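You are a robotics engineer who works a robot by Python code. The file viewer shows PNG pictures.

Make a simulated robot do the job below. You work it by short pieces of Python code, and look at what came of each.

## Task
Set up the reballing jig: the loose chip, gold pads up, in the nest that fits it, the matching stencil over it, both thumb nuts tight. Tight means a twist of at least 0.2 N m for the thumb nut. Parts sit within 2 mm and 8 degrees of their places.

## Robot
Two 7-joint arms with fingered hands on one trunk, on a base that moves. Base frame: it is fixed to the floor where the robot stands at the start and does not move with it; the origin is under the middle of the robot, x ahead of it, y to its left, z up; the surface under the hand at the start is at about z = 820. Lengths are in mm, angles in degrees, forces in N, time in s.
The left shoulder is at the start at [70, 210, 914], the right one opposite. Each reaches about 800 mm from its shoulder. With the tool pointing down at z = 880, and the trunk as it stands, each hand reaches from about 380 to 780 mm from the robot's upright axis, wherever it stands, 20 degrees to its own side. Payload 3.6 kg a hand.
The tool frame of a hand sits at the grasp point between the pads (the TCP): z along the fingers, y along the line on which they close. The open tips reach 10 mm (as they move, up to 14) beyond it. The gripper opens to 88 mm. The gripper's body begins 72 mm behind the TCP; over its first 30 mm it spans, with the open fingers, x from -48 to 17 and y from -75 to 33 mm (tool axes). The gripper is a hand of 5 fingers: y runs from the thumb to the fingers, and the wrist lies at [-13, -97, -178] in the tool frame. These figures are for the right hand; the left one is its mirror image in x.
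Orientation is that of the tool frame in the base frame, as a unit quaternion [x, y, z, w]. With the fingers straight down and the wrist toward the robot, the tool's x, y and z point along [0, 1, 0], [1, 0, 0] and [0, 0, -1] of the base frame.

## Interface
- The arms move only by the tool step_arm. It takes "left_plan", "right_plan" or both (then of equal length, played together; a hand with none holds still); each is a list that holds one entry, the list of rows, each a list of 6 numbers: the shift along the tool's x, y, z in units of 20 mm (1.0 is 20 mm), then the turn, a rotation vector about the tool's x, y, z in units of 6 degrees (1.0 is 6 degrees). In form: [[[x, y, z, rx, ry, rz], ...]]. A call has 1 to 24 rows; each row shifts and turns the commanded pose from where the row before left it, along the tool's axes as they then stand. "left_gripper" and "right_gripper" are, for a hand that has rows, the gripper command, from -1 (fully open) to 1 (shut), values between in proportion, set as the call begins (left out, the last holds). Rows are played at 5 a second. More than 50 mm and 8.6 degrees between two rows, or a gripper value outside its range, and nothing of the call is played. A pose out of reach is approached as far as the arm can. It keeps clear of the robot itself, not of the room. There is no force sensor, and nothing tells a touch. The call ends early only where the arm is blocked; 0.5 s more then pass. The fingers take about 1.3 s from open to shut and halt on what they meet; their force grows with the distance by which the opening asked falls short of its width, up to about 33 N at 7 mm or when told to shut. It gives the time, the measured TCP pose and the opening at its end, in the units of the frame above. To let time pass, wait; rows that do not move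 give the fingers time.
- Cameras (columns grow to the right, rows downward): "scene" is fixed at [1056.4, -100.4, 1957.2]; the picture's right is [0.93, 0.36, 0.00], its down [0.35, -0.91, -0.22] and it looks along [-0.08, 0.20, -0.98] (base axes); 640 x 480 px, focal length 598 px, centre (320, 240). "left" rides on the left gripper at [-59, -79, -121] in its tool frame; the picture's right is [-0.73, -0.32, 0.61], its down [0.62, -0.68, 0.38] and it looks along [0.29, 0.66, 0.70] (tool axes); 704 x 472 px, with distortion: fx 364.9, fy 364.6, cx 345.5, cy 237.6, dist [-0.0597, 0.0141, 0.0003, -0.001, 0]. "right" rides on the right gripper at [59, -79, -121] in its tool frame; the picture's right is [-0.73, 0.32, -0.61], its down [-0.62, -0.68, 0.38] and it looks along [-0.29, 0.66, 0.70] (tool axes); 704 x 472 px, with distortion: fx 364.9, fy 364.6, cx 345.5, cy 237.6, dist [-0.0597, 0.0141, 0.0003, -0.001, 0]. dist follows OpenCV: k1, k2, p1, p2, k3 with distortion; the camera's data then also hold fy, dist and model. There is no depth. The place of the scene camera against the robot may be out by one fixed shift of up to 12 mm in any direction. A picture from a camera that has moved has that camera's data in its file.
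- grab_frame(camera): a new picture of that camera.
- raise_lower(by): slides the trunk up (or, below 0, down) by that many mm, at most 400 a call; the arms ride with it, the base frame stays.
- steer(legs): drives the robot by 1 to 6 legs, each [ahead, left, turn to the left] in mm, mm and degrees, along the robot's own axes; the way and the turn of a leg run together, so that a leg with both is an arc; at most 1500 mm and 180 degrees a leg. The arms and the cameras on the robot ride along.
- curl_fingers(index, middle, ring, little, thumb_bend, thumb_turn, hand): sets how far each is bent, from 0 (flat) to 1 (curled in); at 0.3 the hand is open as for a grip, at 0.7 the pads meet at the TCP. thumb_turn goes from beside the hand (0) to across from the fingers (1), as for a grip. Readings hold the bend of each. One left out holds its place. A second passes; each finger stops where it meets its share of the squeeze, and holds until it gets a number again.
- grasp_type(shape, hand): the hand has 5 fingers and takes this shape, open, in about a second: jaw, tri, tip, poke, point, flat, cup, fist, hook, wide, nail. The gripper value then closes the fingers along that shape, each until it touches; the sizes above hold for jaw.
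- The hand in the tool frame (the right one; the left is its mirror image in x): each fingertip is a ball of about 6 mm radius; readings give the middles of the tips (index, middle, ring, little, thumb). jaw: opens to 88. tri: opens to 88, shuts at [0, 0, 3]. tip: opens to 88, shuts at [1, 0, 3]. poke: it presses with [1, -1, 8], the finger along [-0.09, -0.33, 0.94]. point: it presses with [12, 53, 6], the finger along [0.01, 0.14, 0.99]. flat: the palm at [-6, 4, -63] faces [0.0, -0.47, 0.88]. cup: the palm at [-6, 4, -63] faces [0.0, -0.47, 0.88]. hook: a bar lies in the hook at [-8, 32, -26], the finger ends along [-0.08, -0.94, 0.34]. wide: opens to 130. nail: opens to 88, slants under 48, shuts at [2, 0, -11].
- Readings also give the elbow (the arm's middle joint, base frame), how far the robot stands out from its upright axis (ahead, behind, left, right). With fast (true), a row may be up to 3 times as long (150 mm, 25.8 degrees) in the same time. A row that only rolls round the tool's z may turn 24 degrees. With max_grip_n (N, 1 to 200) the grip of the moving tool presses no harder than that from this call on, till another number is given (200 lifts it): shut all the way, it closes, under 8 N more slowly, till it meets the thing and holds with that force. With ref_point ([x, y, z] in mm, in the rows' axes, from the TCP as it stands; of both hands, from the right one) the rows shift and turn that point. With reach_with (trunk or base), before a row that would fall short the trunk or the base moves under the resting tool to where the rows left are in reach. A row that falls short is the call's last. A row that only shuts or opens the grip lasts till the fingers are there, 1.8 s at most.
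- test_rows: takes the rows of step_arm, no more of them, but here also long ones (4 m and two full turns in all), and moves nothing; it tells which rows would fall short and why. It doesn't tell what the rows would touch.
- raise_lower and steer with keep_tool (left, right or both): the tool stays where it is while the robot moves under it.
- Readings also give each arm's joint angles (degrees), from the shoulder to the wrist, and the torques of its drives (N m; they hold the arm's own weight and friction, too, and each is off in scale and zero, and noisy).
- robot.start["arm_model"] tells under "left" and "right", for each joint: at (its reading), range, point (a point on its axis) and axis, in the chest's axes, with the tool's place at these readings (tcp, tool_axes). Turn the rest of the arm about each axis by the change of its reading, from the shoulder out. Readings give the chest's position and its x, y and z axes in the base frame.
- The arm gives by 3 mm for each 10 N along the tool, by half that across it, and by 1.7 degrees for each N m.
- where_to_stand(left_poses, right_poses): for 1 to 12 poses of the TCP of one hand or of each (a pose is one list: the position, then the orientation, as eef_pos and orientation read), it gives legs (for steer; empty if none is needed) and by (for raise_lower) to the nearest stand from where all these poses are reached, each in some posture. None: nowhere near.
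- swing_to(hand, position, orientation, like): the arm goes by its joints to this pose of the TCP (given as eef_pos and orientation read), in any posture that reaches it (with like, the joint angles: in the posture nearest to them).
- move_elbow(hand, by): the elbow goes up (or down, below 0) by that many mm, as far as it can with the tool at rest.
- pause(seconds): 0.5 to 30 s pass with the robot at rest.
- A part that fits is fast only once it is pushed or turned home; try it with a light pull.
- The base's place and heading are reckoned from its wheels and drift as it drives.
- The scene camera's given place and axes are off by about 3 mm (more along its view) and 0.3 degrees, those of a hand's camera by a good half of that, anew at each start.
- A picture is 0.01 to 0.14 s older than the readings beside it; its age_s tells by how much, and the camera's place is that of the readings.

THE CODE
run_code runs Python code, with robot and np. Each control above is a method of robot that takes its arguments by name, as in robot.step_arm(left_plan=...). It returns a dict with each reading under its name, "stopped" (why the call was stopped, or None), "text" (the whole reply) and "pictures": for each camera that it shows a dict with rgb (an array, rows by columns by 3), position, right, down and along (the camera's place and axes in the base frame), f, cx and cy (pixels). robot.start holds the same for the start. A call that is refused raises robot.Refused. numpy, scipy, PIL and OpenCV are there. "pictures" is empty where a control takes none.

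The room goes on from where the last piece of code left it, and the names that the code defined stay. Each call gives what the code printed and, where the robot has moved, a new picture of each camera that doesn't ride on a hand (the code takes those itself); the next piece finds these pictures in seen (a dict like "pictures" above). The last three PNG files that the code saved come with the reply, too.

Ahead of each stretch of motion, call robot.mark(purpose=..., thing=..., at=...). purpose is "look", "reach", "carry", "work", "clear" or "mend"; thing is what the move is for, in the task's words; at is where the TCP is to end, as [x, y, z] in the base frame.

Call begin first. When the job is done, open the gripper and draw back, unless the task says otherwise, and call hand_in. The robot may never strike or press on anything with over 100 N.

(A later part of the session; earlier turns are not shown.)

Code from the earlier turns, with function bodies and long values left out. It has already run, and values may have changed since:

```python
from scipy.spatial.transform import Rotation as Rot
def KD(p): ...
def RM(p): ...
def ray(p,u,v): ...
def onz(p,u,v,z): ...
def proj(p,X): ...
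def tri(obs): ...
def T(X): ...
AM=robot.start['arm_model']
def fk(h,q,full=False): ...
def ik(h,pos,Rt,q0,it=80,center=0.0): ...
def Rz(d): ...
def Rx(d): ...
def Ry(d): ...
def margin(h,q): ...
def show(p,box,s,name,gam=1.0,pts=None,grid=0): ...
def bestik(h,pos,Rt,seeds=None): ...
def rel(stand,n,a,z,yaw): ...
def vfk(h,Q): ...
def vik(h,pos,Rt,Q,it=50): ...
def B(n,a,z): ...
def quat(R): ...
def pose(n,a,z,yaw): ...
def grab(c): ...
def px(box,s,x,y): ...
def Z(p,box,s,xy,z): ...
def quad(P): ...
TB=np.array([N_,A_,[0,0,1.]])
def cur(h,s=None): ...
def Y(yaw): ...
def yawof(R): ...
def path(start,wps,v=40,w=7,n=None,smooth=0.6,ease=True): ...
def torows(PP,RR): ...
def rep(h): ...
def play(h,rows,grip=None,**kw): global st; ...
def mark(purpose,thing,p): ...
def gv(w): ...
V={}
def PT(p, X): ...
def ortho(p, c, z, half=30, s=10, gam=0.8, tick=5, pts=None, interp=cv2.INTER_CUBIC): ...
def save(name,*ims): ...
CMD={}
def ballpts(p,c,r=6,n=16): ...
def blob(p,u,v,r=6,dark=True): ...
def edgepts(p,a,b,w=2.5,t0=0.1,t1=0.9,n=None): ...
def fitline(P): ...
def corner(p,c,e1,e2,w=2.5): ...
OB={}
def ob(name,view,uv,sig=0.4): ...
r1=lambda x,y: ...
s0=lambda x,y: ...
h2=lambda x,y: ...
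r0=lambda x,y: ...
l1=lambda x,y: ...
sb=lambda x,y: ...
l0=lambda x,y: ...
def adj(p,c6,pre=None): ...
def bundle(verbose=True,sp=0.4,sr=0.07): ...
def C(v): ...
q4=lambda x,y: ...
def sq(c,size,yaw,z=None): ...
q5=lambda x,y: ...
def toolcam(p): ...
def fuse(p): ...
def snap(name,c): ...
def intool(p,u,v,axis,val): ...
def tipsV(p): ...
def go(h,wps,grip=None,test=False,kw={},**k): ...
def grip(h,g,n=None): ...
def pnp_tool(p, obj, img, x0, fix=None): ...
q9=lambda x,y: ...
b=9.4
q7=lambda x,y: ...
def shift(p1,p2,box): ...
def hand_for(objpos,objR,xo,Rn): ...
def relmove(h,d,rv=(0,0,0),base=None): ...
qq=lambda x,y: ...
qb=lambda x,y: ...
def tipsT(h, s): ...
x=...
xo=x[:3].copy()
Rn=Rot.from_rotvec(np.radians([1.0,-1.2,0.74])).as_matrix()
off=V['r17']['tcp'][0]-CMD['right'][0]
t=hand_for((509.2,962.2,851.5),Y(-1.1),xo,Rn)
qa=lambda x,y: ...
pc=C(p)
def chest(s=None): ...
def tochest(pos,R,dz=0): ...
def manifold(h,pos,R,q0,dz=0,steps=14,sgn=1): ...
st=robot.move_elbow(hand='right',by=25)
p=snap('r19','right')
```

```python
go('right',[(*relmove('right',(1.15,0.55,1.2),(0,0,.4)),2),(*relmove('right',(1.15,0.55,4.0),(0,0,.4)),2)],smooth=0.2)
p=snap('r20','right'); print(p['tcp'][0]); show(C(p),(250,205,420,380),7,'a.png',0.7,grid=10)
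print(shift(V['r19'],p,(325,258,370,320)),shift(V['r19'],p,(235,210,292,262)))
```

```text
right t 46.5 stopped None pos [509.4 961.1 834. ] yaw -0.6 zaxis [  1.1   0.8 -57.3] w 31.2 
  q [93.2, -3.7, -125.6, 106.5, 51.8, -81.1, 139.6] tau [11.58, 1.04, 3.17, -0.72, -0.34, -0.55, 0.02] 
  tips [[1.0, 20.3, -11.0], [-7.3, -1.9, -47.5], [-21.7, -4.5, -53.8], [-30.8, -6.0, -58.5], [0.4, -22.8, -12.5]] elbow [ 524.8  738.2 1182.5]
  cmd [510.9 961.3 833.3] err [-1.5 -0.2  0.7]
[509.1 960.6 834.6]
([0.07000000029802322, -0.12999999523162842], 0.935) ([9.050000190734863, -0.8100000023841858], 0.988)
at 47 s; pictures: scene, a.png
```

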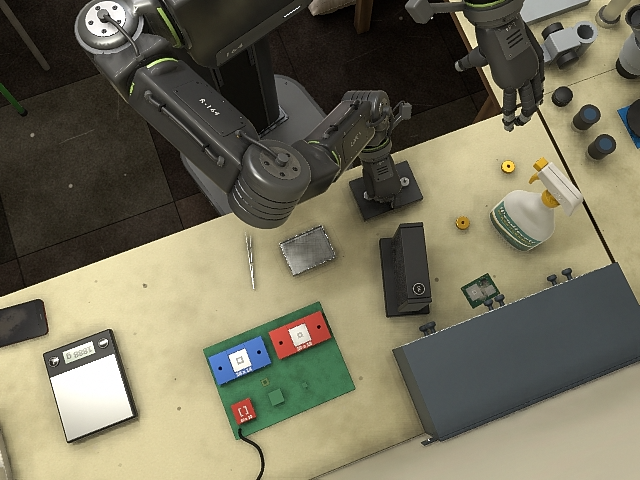

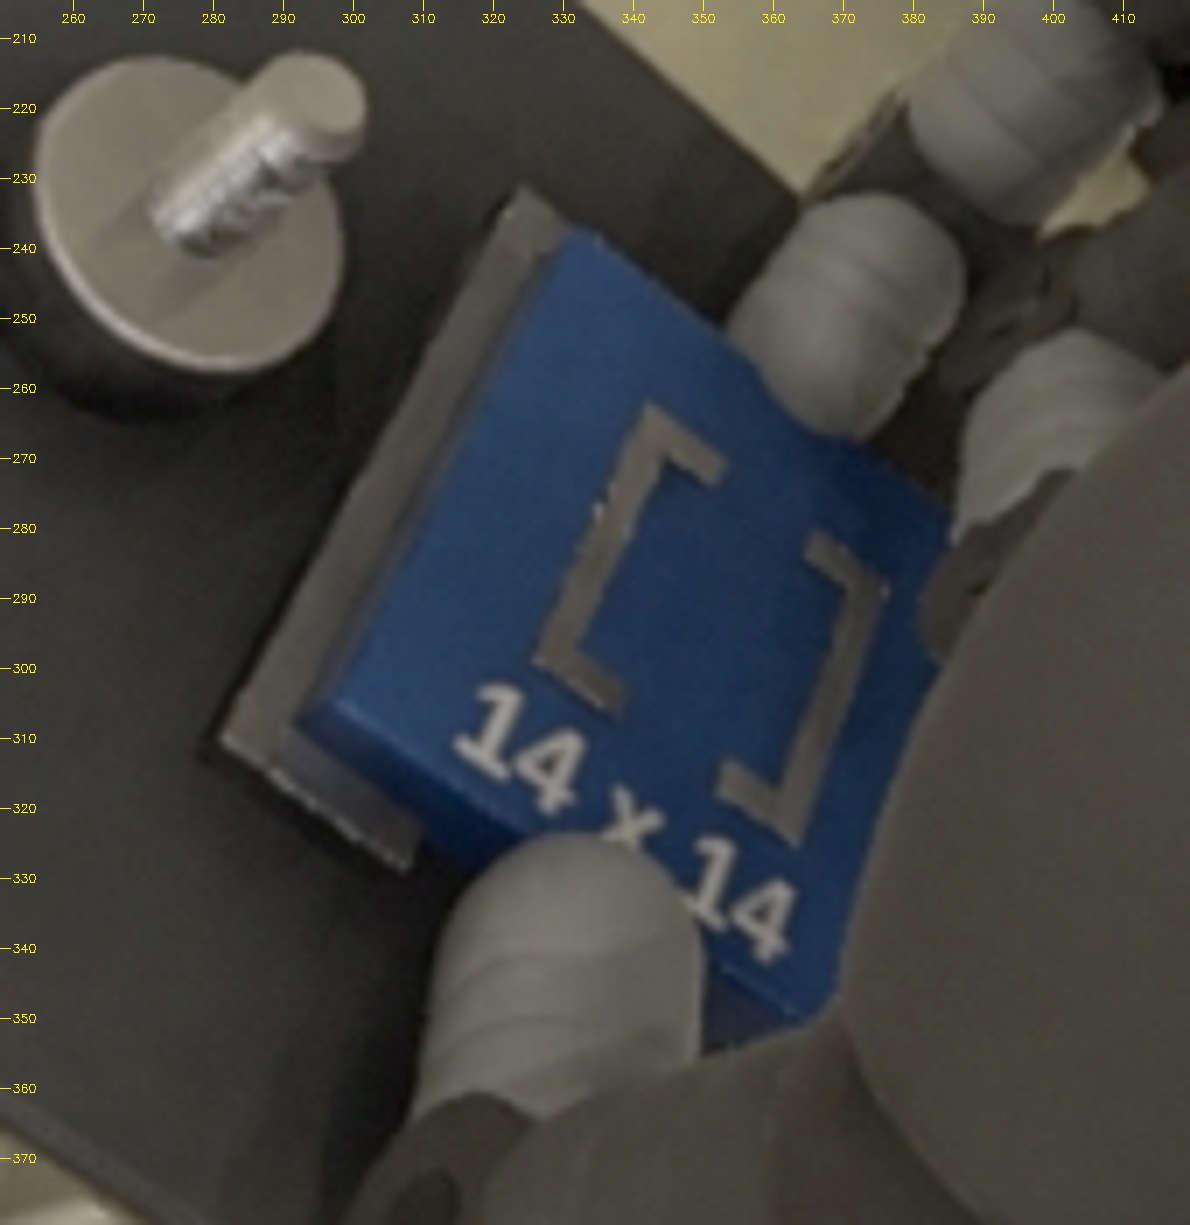

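```python
p=V['r20']; qa=lambda x,y:px((250,205),7,x,y)
NO=[(18,18,0),(18,-18,0),(b,b,-.7),(b,-b,-.7),(-b,-b,-.7),(-b,b,-.7)]
x19=pnp_tool(V['r19'],NO,[qa(581,222),qa(342,691),qa(652,399),qa(536,654),qa(791,848),qa(878,586)],[0,0,-10,0,0,0])
x20=pnp_tool(p,NO,[qa(573,226),qa(327,702),qa(648,399),qa(530,658),qa(797,848),qa(888,586)],[0,0,-10,0,0,0])
pc=C(p)
for z in (-8,-7,-6,-5):
    P=np.array([intool(pc,*qa(*c),2,z) for c in [(524,183),(216,738),(296,718),(408,874)]])
    print(z,P[:,:2].round(1).tolist(),np.linalg.norm(P[0]-P[1]).round(2))
for xx in (x19,x20): print(np.array([(18,18,6),(18,-18,6),(-18,-18,6),(-18,18,6)])@Rot.from_rotvec(np.radians(xx[3:])).as_matrix().T+xx[:3])
show(C(p),(270,220,400,360),9,'a.png',0.5,grid=10)
```

```text
pose [1.6, -1.12, -13.17, 1.28, -1.41, 0.45] sd [0.24, 0.36, 0.47, 0.44, 0.44, 0.2] rms px 0.29
pose [2.09, -2.0, -14.33, 0.74, -4.76, 0.45] sd [0.23, 0.35, 0.46, 0.46, 0.46, 0.21] rms px 0.31
-8 [[22.3, 20.1], [22.8, -22.5], [19.5, -18.9], [10.0, -22.4]] 42.55
-7 [[22.0, 21.0], [22.5, -22.0], [19.1, -18.3], [9.5, -21.8]] 42.93
-6 [[21.7, 21.9], [22.2, -21.4], [18.8, -17.8], [9.1, -21.3]] 43.3
-5 [[21.3, 22.8], [21.8, -20.9], [18.4, -17.2], [8.7, -20.8]] 43.67
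[[ 19.3  16.9  -6.3]
 [ 19.6 -19.1  -7.1]
 [-16.4 -19.4  -8. ]
 [-16.7  16.6  -7.2]]
[[ 19.4  16.1  -6.6]
 [ 19.7 -19.9  -7.1]
 [-16.2 -20.2 -10.1]
 [-16.5  15.8  -9.6]]
at 47 s; pictures: a.png
```

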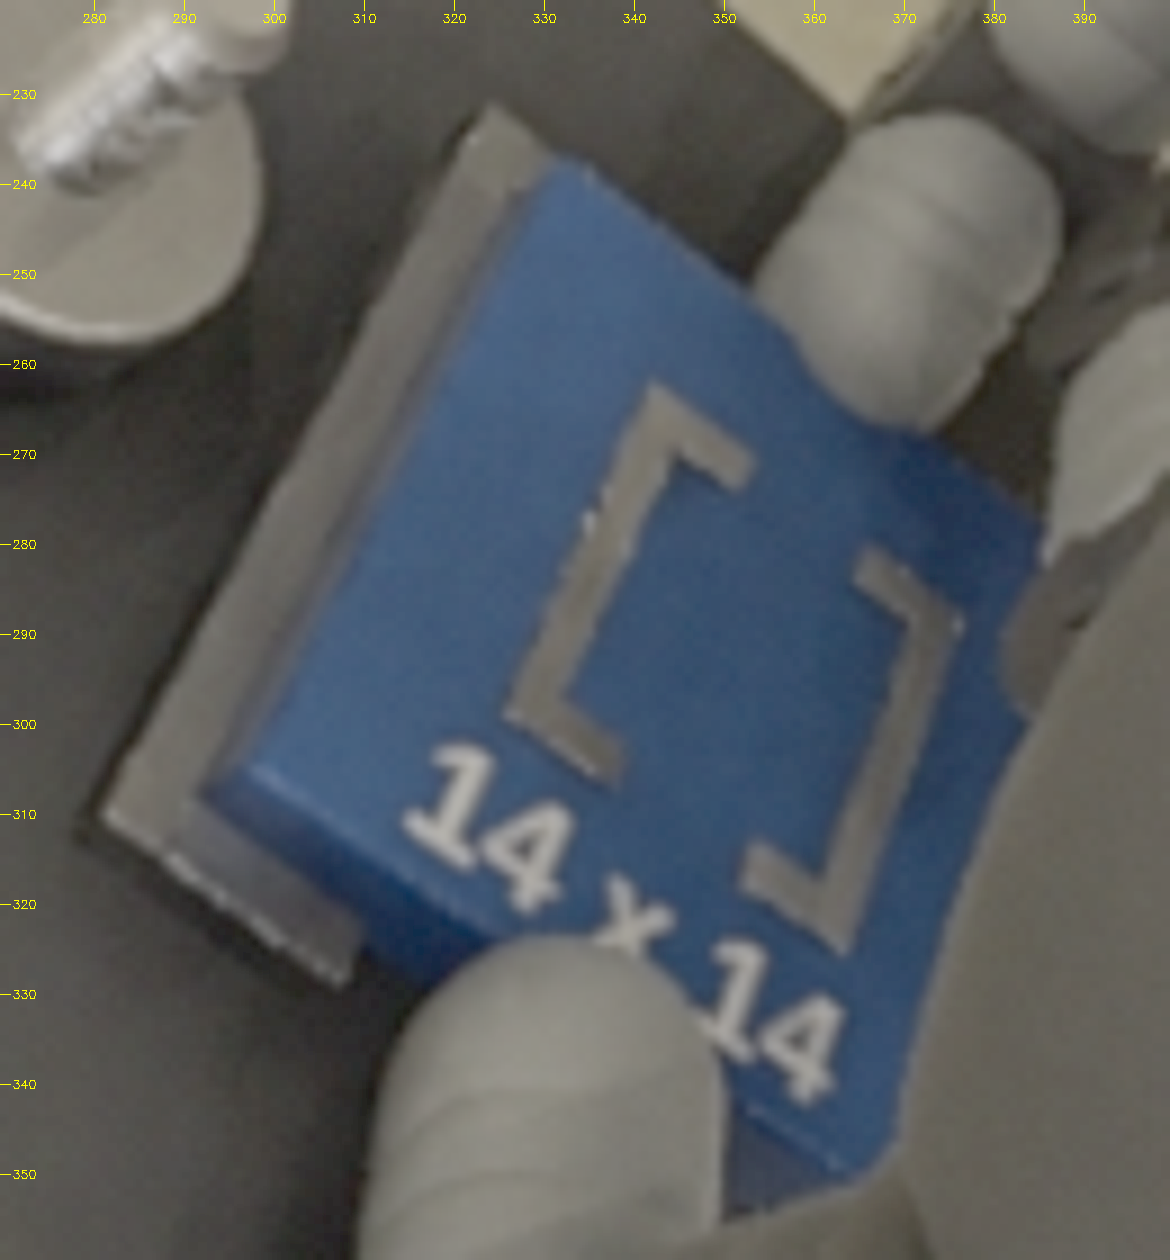

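```python
go('right',[relmove('right',(0,0.25,1.5),(0,0,0.2))],v=1.5)
p=snap('r21','right'); print(p['tcp'][0]); show(C(p),(270,220,400,360),9,'a.png',0.5,grid=10)
print(shift(V['r20'],p,(325,258,370,320)),shift(V['r20'],p,(245,210,302,262)))
```

```text
right t 47.2 stopped None pos [509.2 959.6 833.6] yaw -0.6 zaxis [  1.1   0.8 -57.3] w 31.3 
  q [93.1, -3.7, -125.6, 106.4, 51.7, -81.1, 139.7] tau [11.67, 1.0, 3.3, -0.39, -0.24, -0.3, 0.0] 
  tips [[1.0, 20.3, -11.0], [-7.3, -1.9, -47.5], [-21.7, -4.5, -53.8], [-30.8, -6.0, -58.5], [0.4, -22.8, -12.5]] elbow [ 527.7  736.9 1181.1]
  cmd [511.2 961.3 831.8] err [-2.  -1.7  1.8]
[509.  959.6 833.8]
([0.5899999737739563, 0.17000000178813934], 0.961) ([1.100000023841858, -1.0499999523162842], 0.99)
at 47 s; pictures: scene, a.png
```

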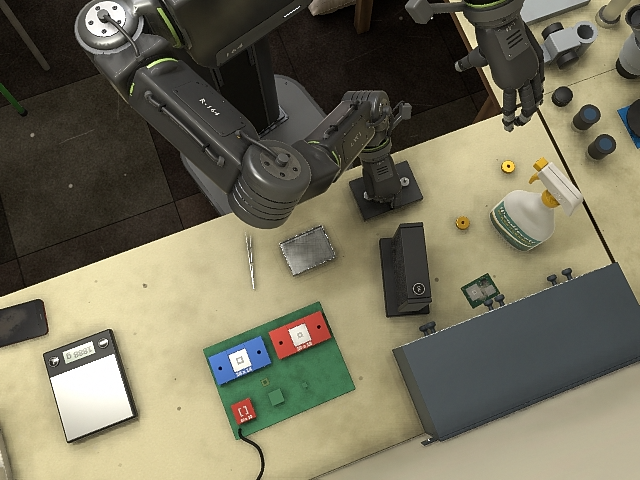

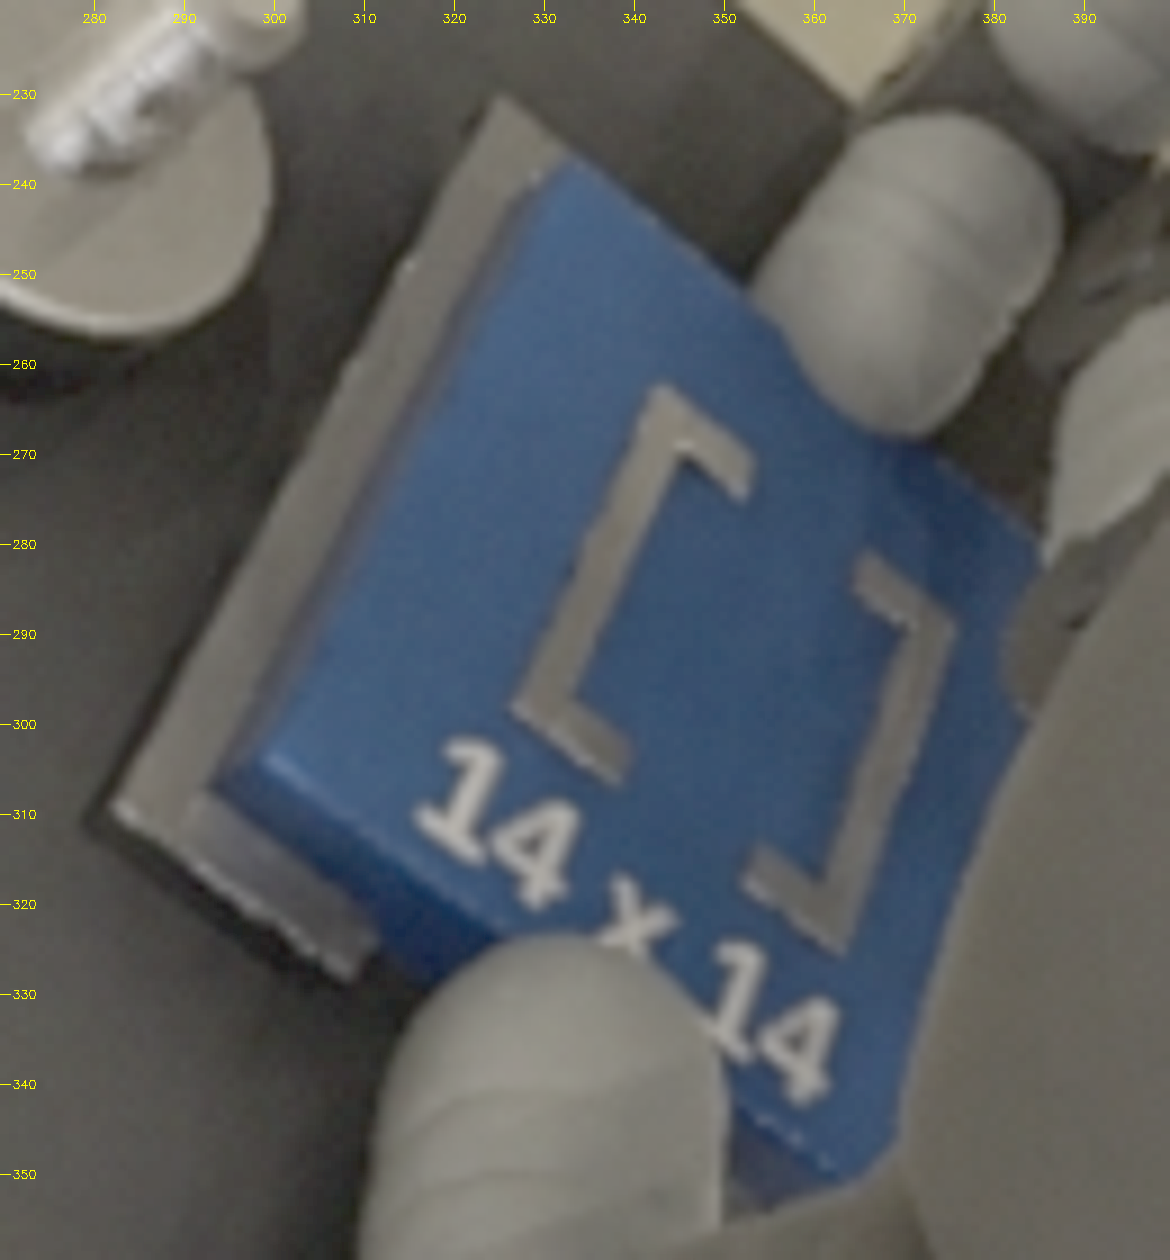

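```python
c,R=CMD['right']
mark('clear','the 14 x 14 nest',c+[0,0,40])
play('right',[[0,0,-0.04,0,0,0],[0]*6,[0]*6],gv(44)); CMD['right']=relmove('right',(0,0,-0.8))
go('right',[(c+[0,0,15],R,8),(c+[-2,-6,42],Y(3),15)])
p=snap('r22','right'); show(C(p),(200,200,400,400),6,'a.png',0.6,grid=10)
save('b.png',ortho(C(p),(509,962),843.5,half=30,s=14,gam=.6))
```

```text
right t 48.8 stopped None pos [511.6 961.2 834.8] yaw -0.7 zaxis [  0.8   0.9 -57.3] w 46.3 
  q [93.3, -3.5, -125.4, 106.4, 51.9, -80.9, 139.4] tau [9.81, 0.23, 2.99, 1.36, 0.32, 0.44, -0.08] 
  tips [[0.2, 27.6, -9.9], [-7.1, -2.7, -40.0], [-21.4, -5.9, -47.6], [-30.9, -7.9, -52.4], [-0.8, -30.3, -10.2]] elbow [ 525.9  736.2 1180.9]
right t 50.5 stopped None pos [508.6 955.8 872.5] yaw 3.0 zaxis [  0.    0.  -57.3] w 43.7 
  q [100.6, -1.6, -123.6, 112.1, 56.6, -79.0, 136.2] tau [12.4, 1.04, 4.19, -0.09, -0.28, -0.26, 0.06] 
  tips [[0.2, 27.6, -9.9], [-7.1, -2.7, -40.0], [-20.8, -6.0, -47.0], [-30.4, -6.7, -51.9], [0.0, -29.8, -10.8]] elbow [ 526.5  727.8 1221.8]
  cmd [509.2 955.3 873.8] err [-0.6  0.5 -1.3]
at 50 s; pictures: scene, a.png, b.png
```

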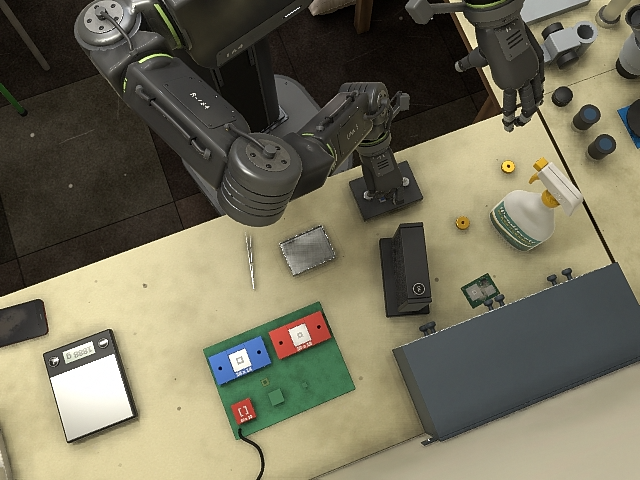

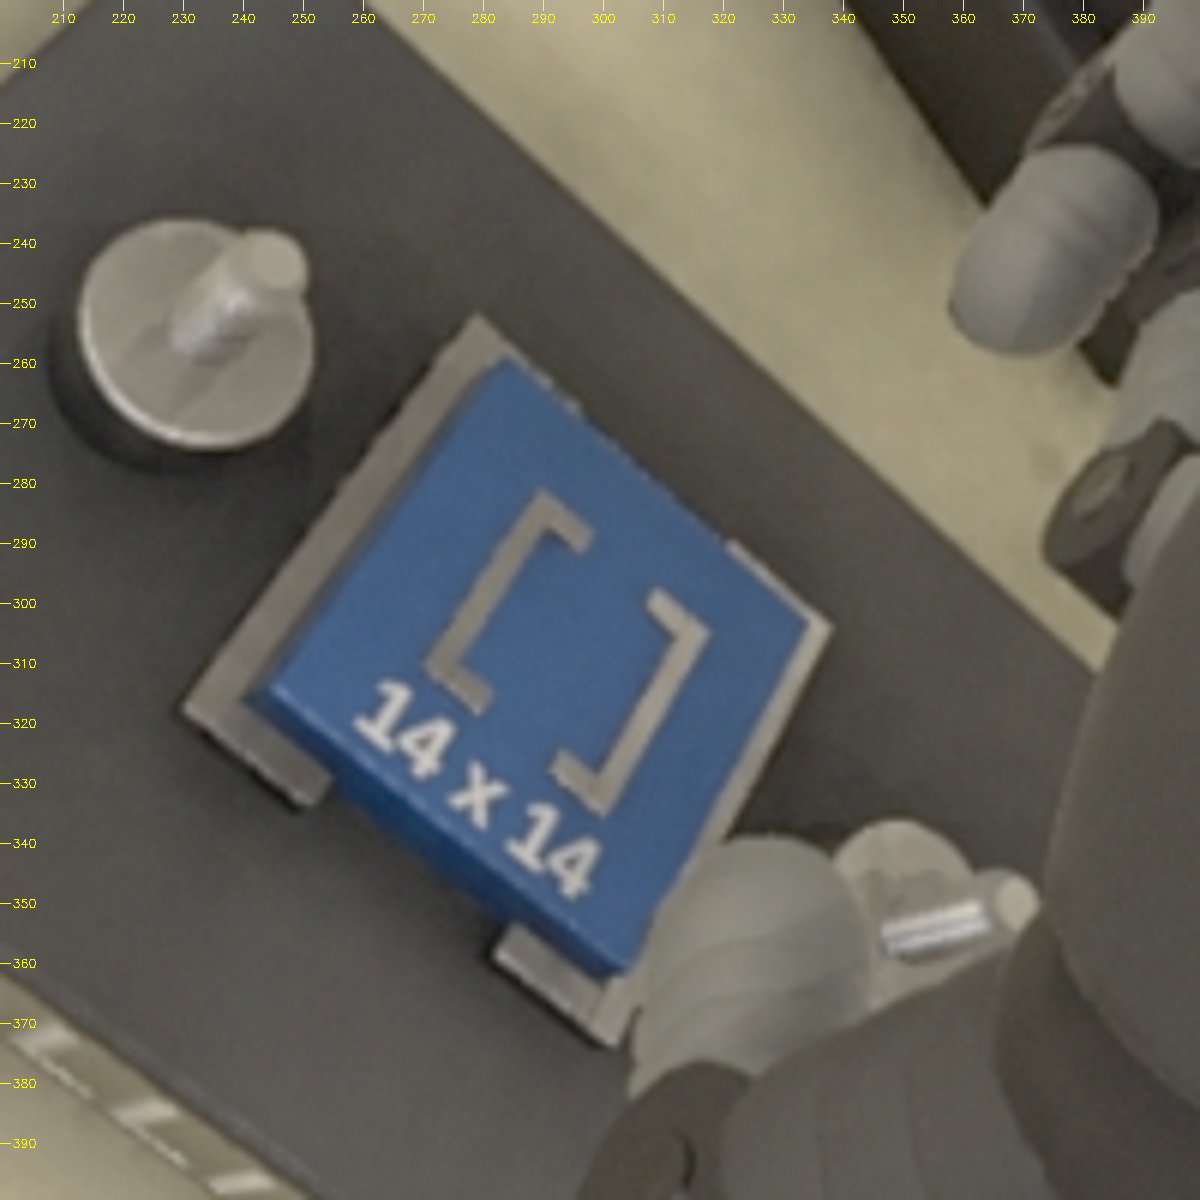

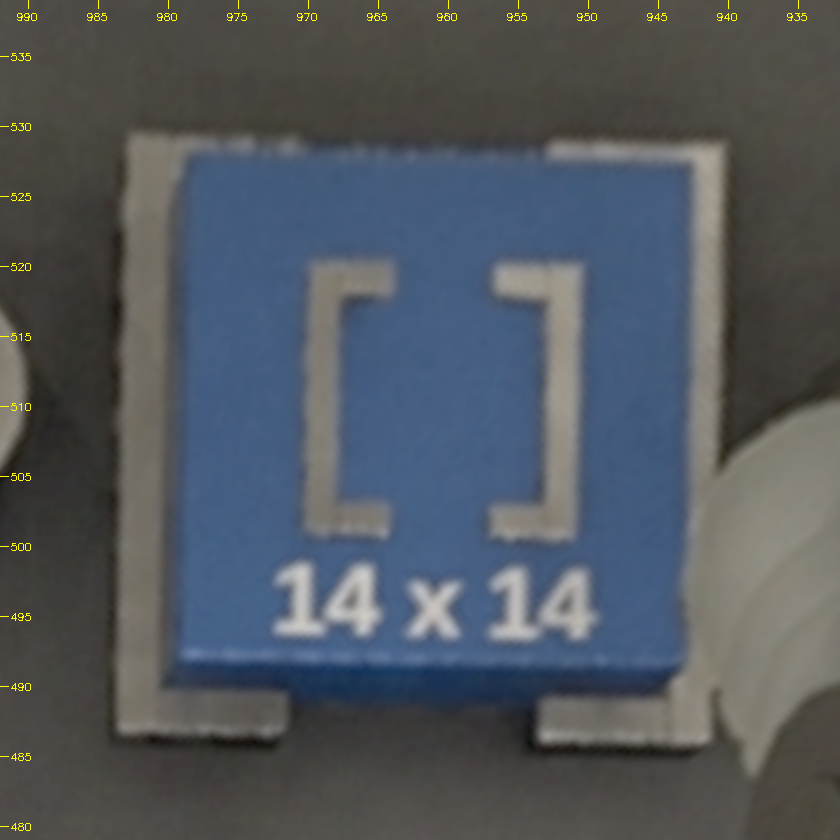

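```python
qa=lambda x,y:px((200,200),6,x,y)
ob('bFLo','r22',qa(477,312));ob('bNLo','r22',qa(178,710));ob('bNRo','r22',qa(617,1048),.6);ob('stL','r22',qa(272,264));ob('colL','r22',qa(197,334));ob('stR','r22',qa(1015,901),.6);ob('stR','L1',l1(1324,427),.7)
wp=[((515,860,905),Y(15)),((640,690,915),Y(55)),((766,614,858),Y(93),25)]
go('right',wp+[((766,614,820),Y(93))],test=True)
```

```text
18 ['every row is in reach', 'right fingertips at the last pose, as now bent (base frame): [[989.0, -134.0, 830.0], [972.0, -161.0, 860.0], [980.0, -173.0, 867.0], [986.0, -180.0, 872.0], [949.0, -175.0, 831.0]]']
at 50 s; pictures: scene
```

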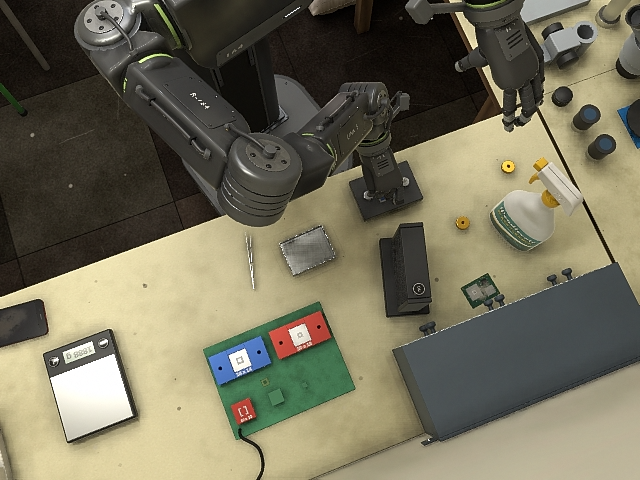

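```python
mark('reach','the loose chip',(766,614,820))
go('right',wp,grip=gv(24),v=38,smooth=0.8)
p=snap('r23','right'); show(C(p),(0,0,704,472),2,'a.png',0.7,grid=50)
save('b.png',ortho(C(p),(765,614),826.5,half=20,s=20,gam=.7))
```

```text
right t 55.0 stopped None pos [764.9 613.8 856.3] yaw 92.9 zaxis [ -0.3   0.1 -57.3] w 25.4 
  q [82.4, 48.6, -108.8, 50.9, 142.6, -64.8, -93.7] tau [14.2, 1.98, 3.99, -0.5, 0.43, 0.01, 0.05] 
  tips [[1.4, 17.4, -10.7], [-7.1, -2.7, -40.0], [-20.9, -6.2, -46.6], [-31.1, -7.0, -51.9], [-0.1, -19.0, -12.1]] elbow [ 511.7  470.8 1139.7]
  cmd [766. 614. 858.] err [-1.1 -0.2 -1.7]
at 55 s; pictures: scene, a.png, b.png
```

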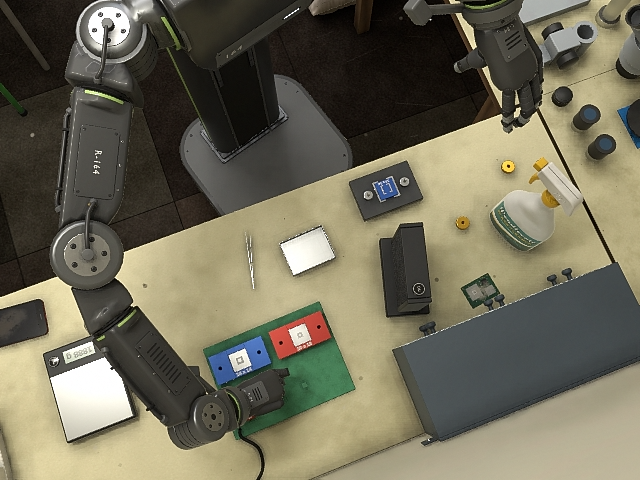

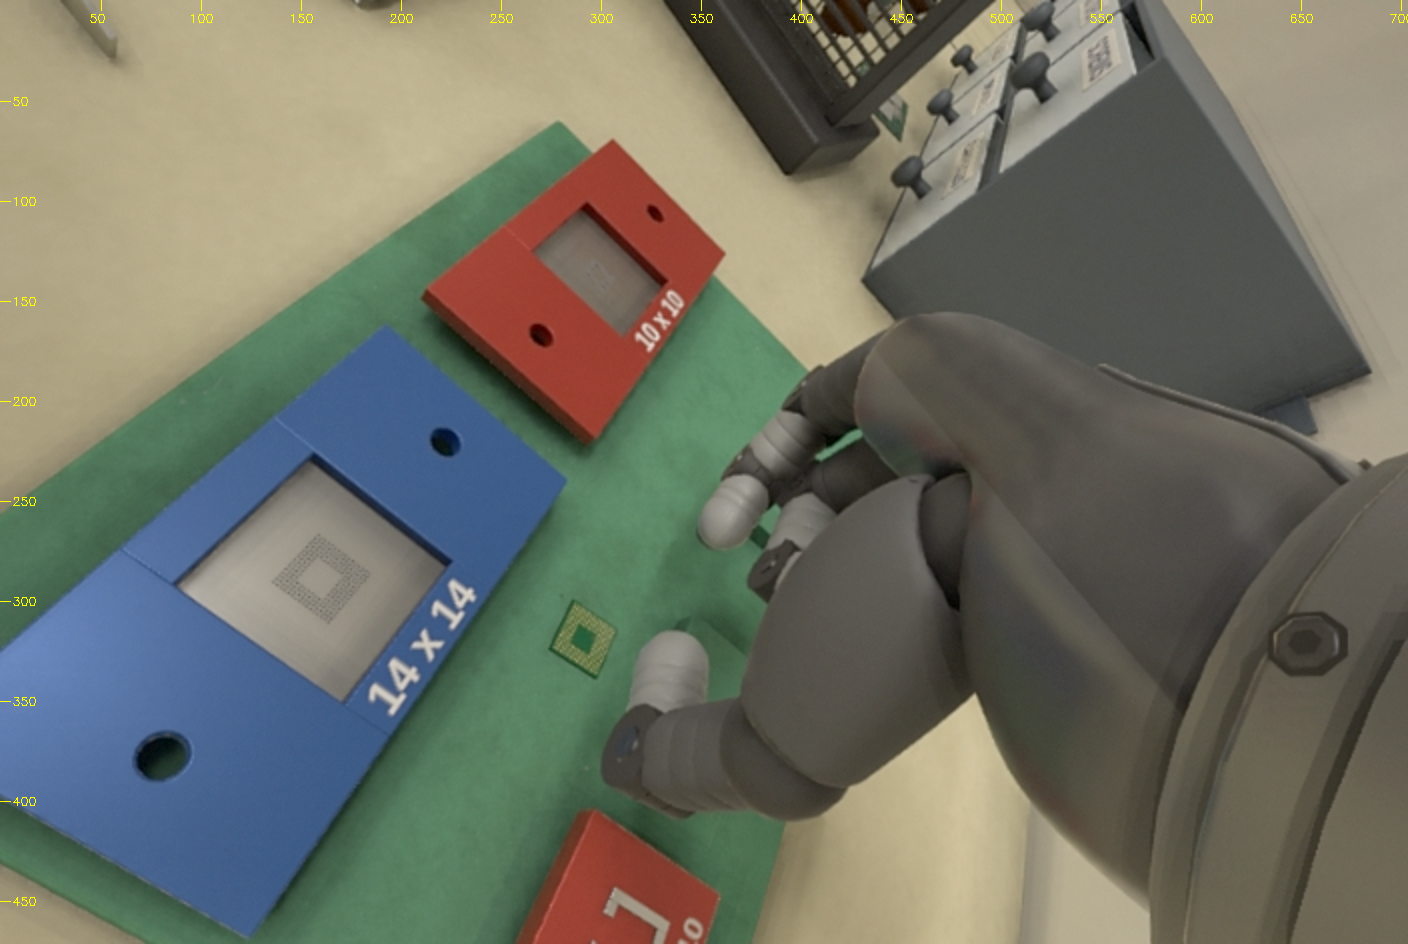

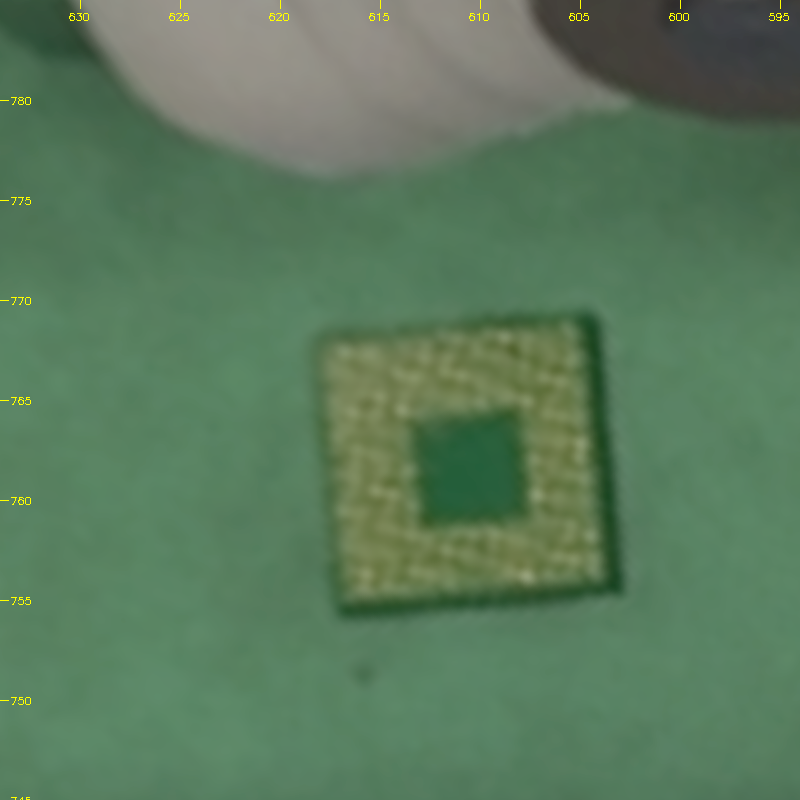

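```python
p=V['r23']
ob('bh1','r23',blob(p,*h2(445,442),r=12),.4);ob('bh2','r23',blob(p,*h2(163,756),r=20),.6);ob('rh1','r23',blob(p,*h2(541,335),r=10),.4);ob('rh2','r23',blob(p,*h2(655,213),r=7),.4)
ob('mNL','r23',corner(p,h2(558,120),h2(450,197),h2(585,148)),.5)
ob('bsFL','r23',corner(p,h2(567,482),h2(490,412),h2(520,548)));ob('bsNL','r23',corner(p,h2(387,324),h2(460,388),h2(310,389)))
ob('rsFR','r23',h2(594,438),.7)
ob('chip','r23',blob(p,*h2(583,638),r=9),.4);ob('chip','R1',r1(682,552));ob('chip','S0',s0(452,612))
ob('bsFR','r23',h2(250,935),.7);ob('bsFR','R1',r1(805,804),.5)
XX,CS=bundle()
pc=C(p); save('b.png',ortho(pc,(762,611),826,half=12,s=30,gam=.7,tick=2))
print(p['tcp'][0],yawof(p['tcp'][1]))
```

```text
cost 57.912630285144374
right [-1.3, 1.04, -2.45, -0.23, 0.04, -0.07] sd [0.4, 0.41, 0.68, 0.08, 0.08, 0.09]
left [-0.08, 0.64, -1.8, 0.03, 0.13, -0.02] sd [1.22, 1.41, 1.15, 0.12, 0.12, 0.1]
scene [0.67, -0.12, -1.52, -0.03, -0.01, 0.84] sd [4.41, 4.67, 1.85, 0.23, 0.22, 0.09]
stand [-2.6, 4.57, -0.1, -0.0, -0.01, -0.35] sd [1.81, 3.39, 0.93, 0.09, 0.07, 0.2]
bh1 [707.3 620.7 838.4]; bh2 [708.  544.7 838.6]; rh1 [706.4 664.3 838.3]; rh2 [705.8 740.3 838.3]; spot [821.9 777.4 818.8]; mFL [836.  762.3 824.1]; mNR [661.8 523.7 824.5]; mNL [660.  759.6 824.5]; mFR [836.8 526.2 825.6]; rsFR [733.3 650.4 838.4]; bsNL [680.7 634.2 838.6]; bsNR [681.5 528.3 836.3]; bsFL [734.1 635.1 837.9]; n00 [832.  716.2 832.3]; n01 [802.9 695.2 833.3]; n02 [781.5 723.7 832. ]; n03 [810.4 744.8 832.2]; ped1 [798.  681.4 832.9]; ped2 [789.5 680.1 831.2]; ped3 [789.4 681.2 826.1]; nut1 [ 623.9 1074.   834.6]; nut2 [ 553.9 1206.5  833.7]; jFL [ 550.7 1022.6  838. ]; jFR [548.6 899.9 837.3]; jNL [ 468.5 1024.1  836.5]; spot2 [ 609.5 1136.   819.9]; n10 [793.2 696.7 832. ]; jNR [466.8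 900.9 836.8]; spot3 [706.2 983.9 819.9]; bFLo [530.1 982.7 842.4]; bNLo [487.1 983.8 842.6]; bNRo [486.5 940.9 842.4]; stL [510.2 999.7 858.8]; colL [508.9 999.8 847. ]; stR [507.7 924.1 861.1]; chip [761.6 611.3 826. ]; bsFR [734.8 531.6 839.1]; 
L1 {'stL': [-0.1, -0.9]}
S0 {'rsFR': [-1.0, 0.2]}
r2 {'mNR': [0.1, 1.2], 'bsNL': [0.9, 0.7]}
r3 {'mFL': [0.1, -0.9], 'bsNL': [-0.1, 1.3]}
('tip', 'r3', 0) [1.3 1.4]
('tip', 'r3', 4) [ 1.8 -1.5]
('tip', 'r4', 0) [-1.1 -1.4]
('tip', 'r4', 4) [2.1 1.7]
('tip', 'r5', 0) [-1.3  0.9]
('tip', 'r5', 4) [-0.2  2.5]
('tip', 'r12', 0) [0.8 0.5]
('tip', 'r12', 4) [-0.4  0.8]
[765.2 614.  855.9] 92.87585956663006
at 55 s; pictures: b.png
```

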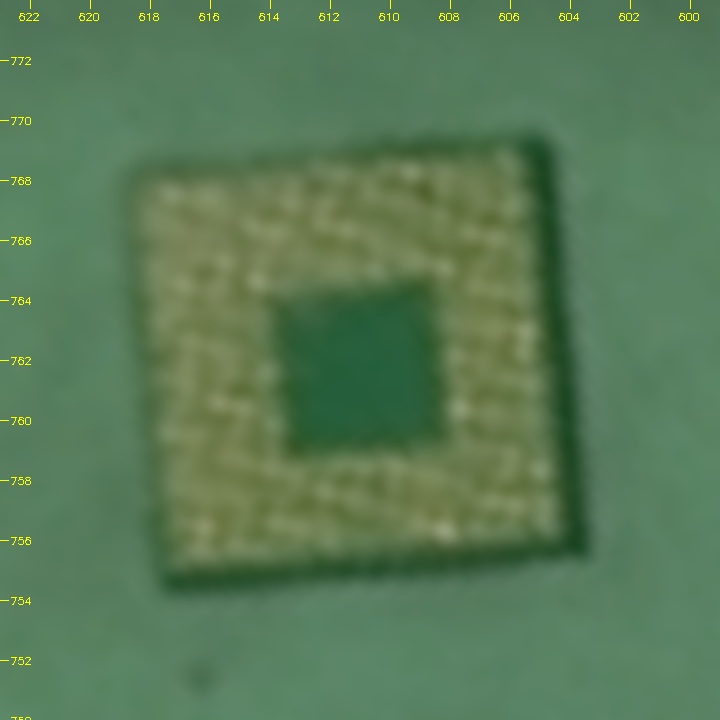

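```python
off=np.array([-0.8,0,-1.2])
mark('reach','the loose chip',(762.5,611.3,820))
go('right',[(np.array([762.5,611.3,836])-off,Y(95),14),(np.array([762.5,611.3,824.5])-off,Y(95),7)])
p=snap('r24','right'); tp=tipsV(p); pc=C(p); print(p['tcp'][0])
show(pc,(290,240,410,370),9,'a.png',0.6,grid=10,pts=np.vstack([ballpts(pc,tp[0],6.3),ballpts(pc,tp[4],7),PT(pc,sq((761.8,611.1,826),14,5))]))
```

```text
right t 56.5 stopped None pos [762.3 613.3 825.7] yaw 95.0 zaxis [ -0.2   0.1 -57.3] w 25.4 
  q [77.3, 45.8, -106.6, 45.2, 143.1, -65.9, -99.2] tau [13.51, 2.1, 3.64, -0.63, 0.39, 0.0, 0.02] 
  tips [[1.4, 17.4, -10.7], [-7.1, -2.7, -40.0], [-20.9, -6.2, -46.6], [-31.1, -7.0, -51.9], [-0.1, -19.0, -12.1]] elbow [ 514.5  484.1 1121.3]
  cmd [763.3 611.3 825.7] err [-1.  2.  0.]
[762.8 612.1 826. ]
at 56 s; pictures: scene, a.png
```

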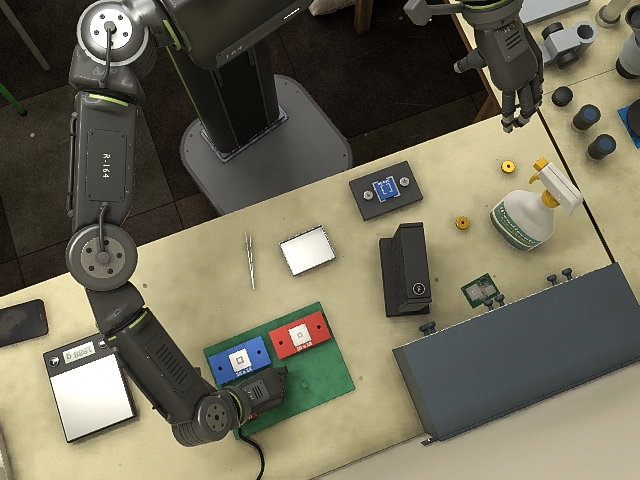

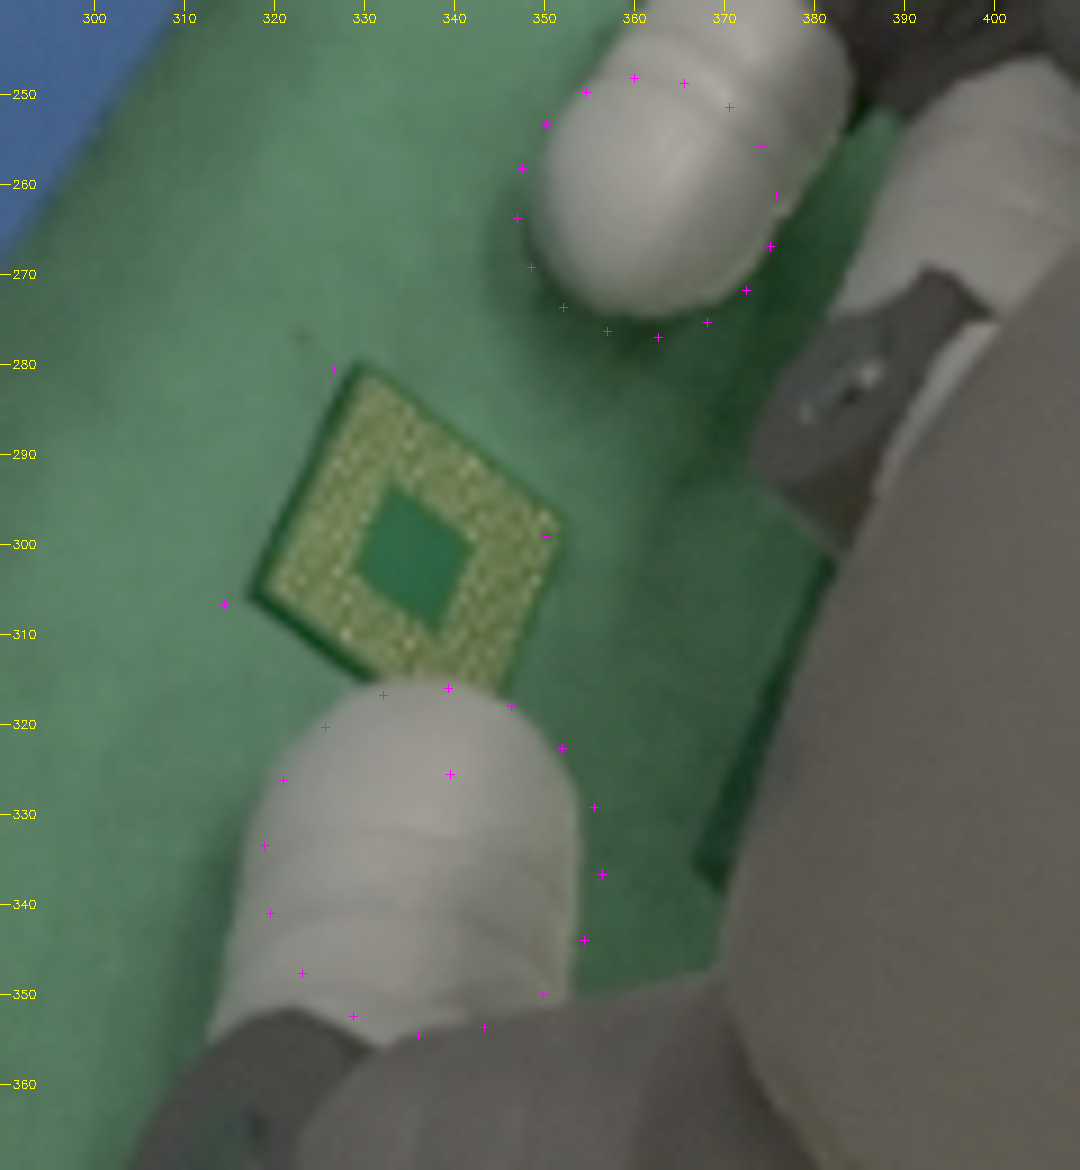

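```python
qa=lambda x,y:px((290,240),9,x,y); pc=C('r24')
for z in (-2,-1,0): print([intool(pc,*qa(*c),2,z)[:2] for c in [(414,556),(360,360),(566,520),(256,592)]])
go('right',[relmove('right',(0,0,5.4))],v=3)
p=snap('r25','right'); pc=C(p); print(p['tcp'][0])
show(pc,(290,240,410,370),9,'a.png',0.6,grid=10)
print(shift(V['r24'],p,(320,282,350,312)))
```

```text
[array([ 1.3, -0.9]), array([8., 6.]), array([-5.5,  6.1]), array([ 7.8, -7.7])]
[array([ 0.8, -0.3]), array([7.5, 6.7]), array([-6.1,  6.9]), array([ 7.4, -7. ])]
[array([0.3, 0.4]), array([7.1, 7.4]), array([-6.6,  7.6]), array([ 6.9, -6.4])]
right t 57.5 stopped None pos [763.5 611.6 819.9] yaw 95.0 zaxis [ -0.2   0.1 -57.3] w 25.4 
  q [76.5, 45.2, -106.3, 43.9, 143.3, -66.0, -99.8] tau [13.73, 1.99, 3.8, -1.16, 0.51, -0.13, -0.05] 
  tips [[1.4, 17.4, -10.7], [-7.1, -2.7, -40.0], [-20.9, -6.2, -46.6], [-31.1, -7.0, -51.9], [-0.1, -19.0, -12.1]] elbow [ 514.  488. 1116.]
  cmd [763.3 611.3 820.3] err [ 0.2  0.3 -0.4]
[763.4 611.9 820.2]
None
at 57 s; pictures: scene, a.png
```

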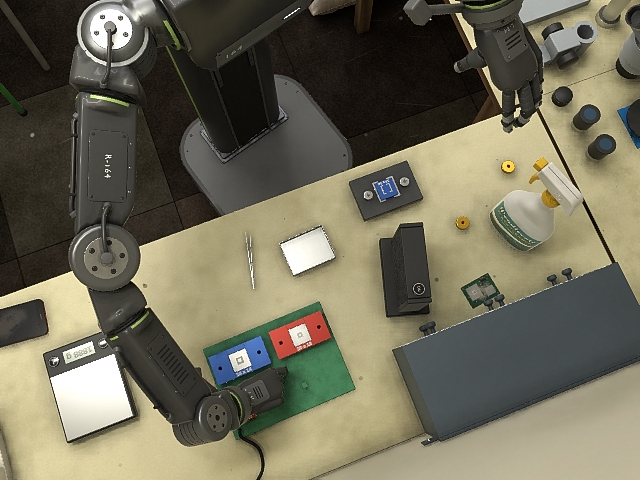

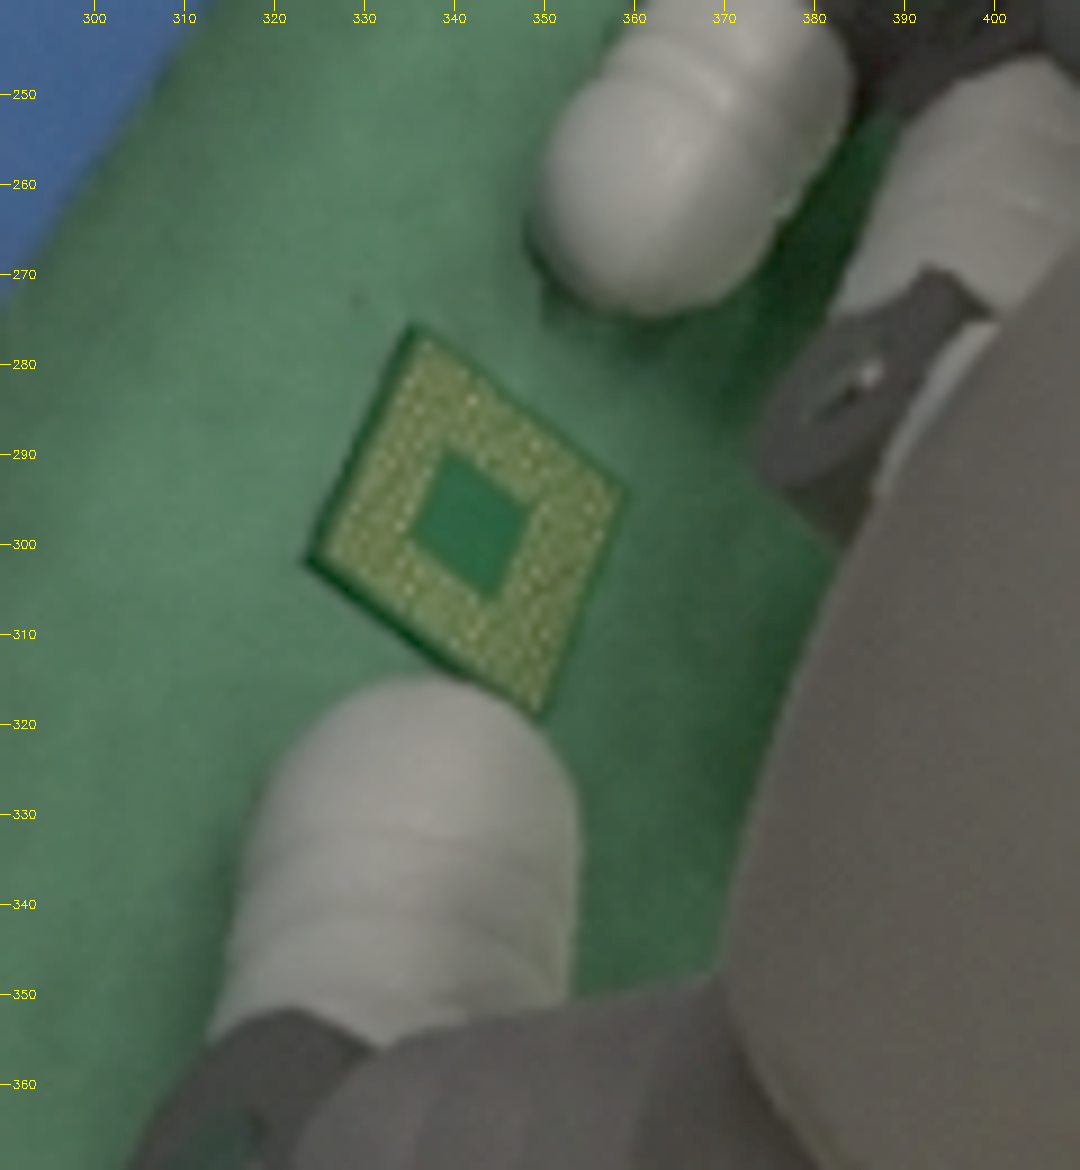

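```python
go('right',[relmove('right',(0,0,1.6))],v=3)
p=snap('r26','right'); pc=C(p); print(p['tcp'][0])
print(shift(V['r25'],p,(325,278,356,312)))
```

```text
right t 58.4 stopped None pos [762.9 612.9 820.3] yaw 95.0 zaxis [ -0.2   0.1 -57.3] w 24.3 
  q [76.2, 44.8, -106.0, 43.1, 143.4, -66.3, -100.1] tau [12.37, 2.1, 2.24, -0.45, 0.01, 0.1, -0.02] 
  tips [[2.5, 16.2, -10.4], [-7.1, -2.7, -40.0], [-20.9, -6.2, -46.6], [-31.1, -7.0, -51.9], [-0.1, -19.0, -12.1]] elbow [ 513.2  488.2 1115.3]
  cmd [763.3 611.3 818.7] err [-0.4  1.6  1.6]
[763.2 612.2 820.3]
([0.27000001072883606, 0.10999999940395355], 0.981)
at 58 s; pictures: scene
```

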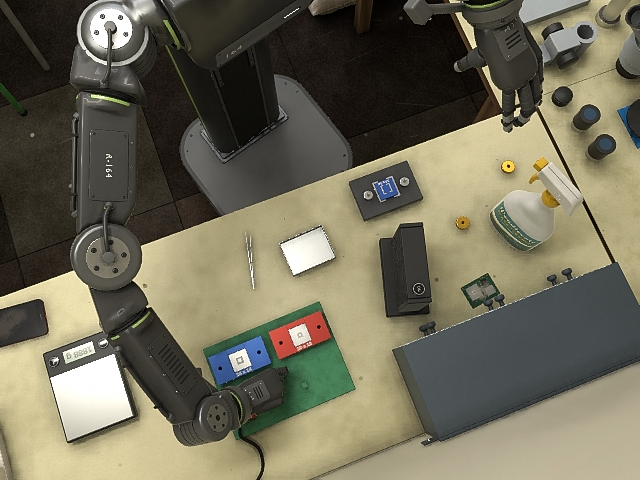

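```python
grip('right',1,5)
p=snap('r27','right'); pc=C(p); print(p['tcp'][0])
show(pc,(290,240,410,370),9,'a.png',0.6,grid=10)
```

```text
right t 59.2 stopped None pos [763.  613.5 820.1] yaw 95.0 zaxis [ -0.2   0.1 -57.3] w 15.2 
  q [76.3, 44.9, -106.0, 43.4, 143.3, -66.2, -100.0] tau [12.29, 3.44, 2.1, -0.77, -0.28, -0.02, -0.02] 
  tips [[3.5, 11.2, -10.8], [-7.1, -2.7, -40.0], [-20.9, -6.2, -46.6], [-31.1, -7.0, -51.9], [2.4, -12.5, -11.7]] elbow [ 513.2  488.2 1115.3]
[763.3 612.7 820.2]
at 59 s; pictures: scene, a.png
```

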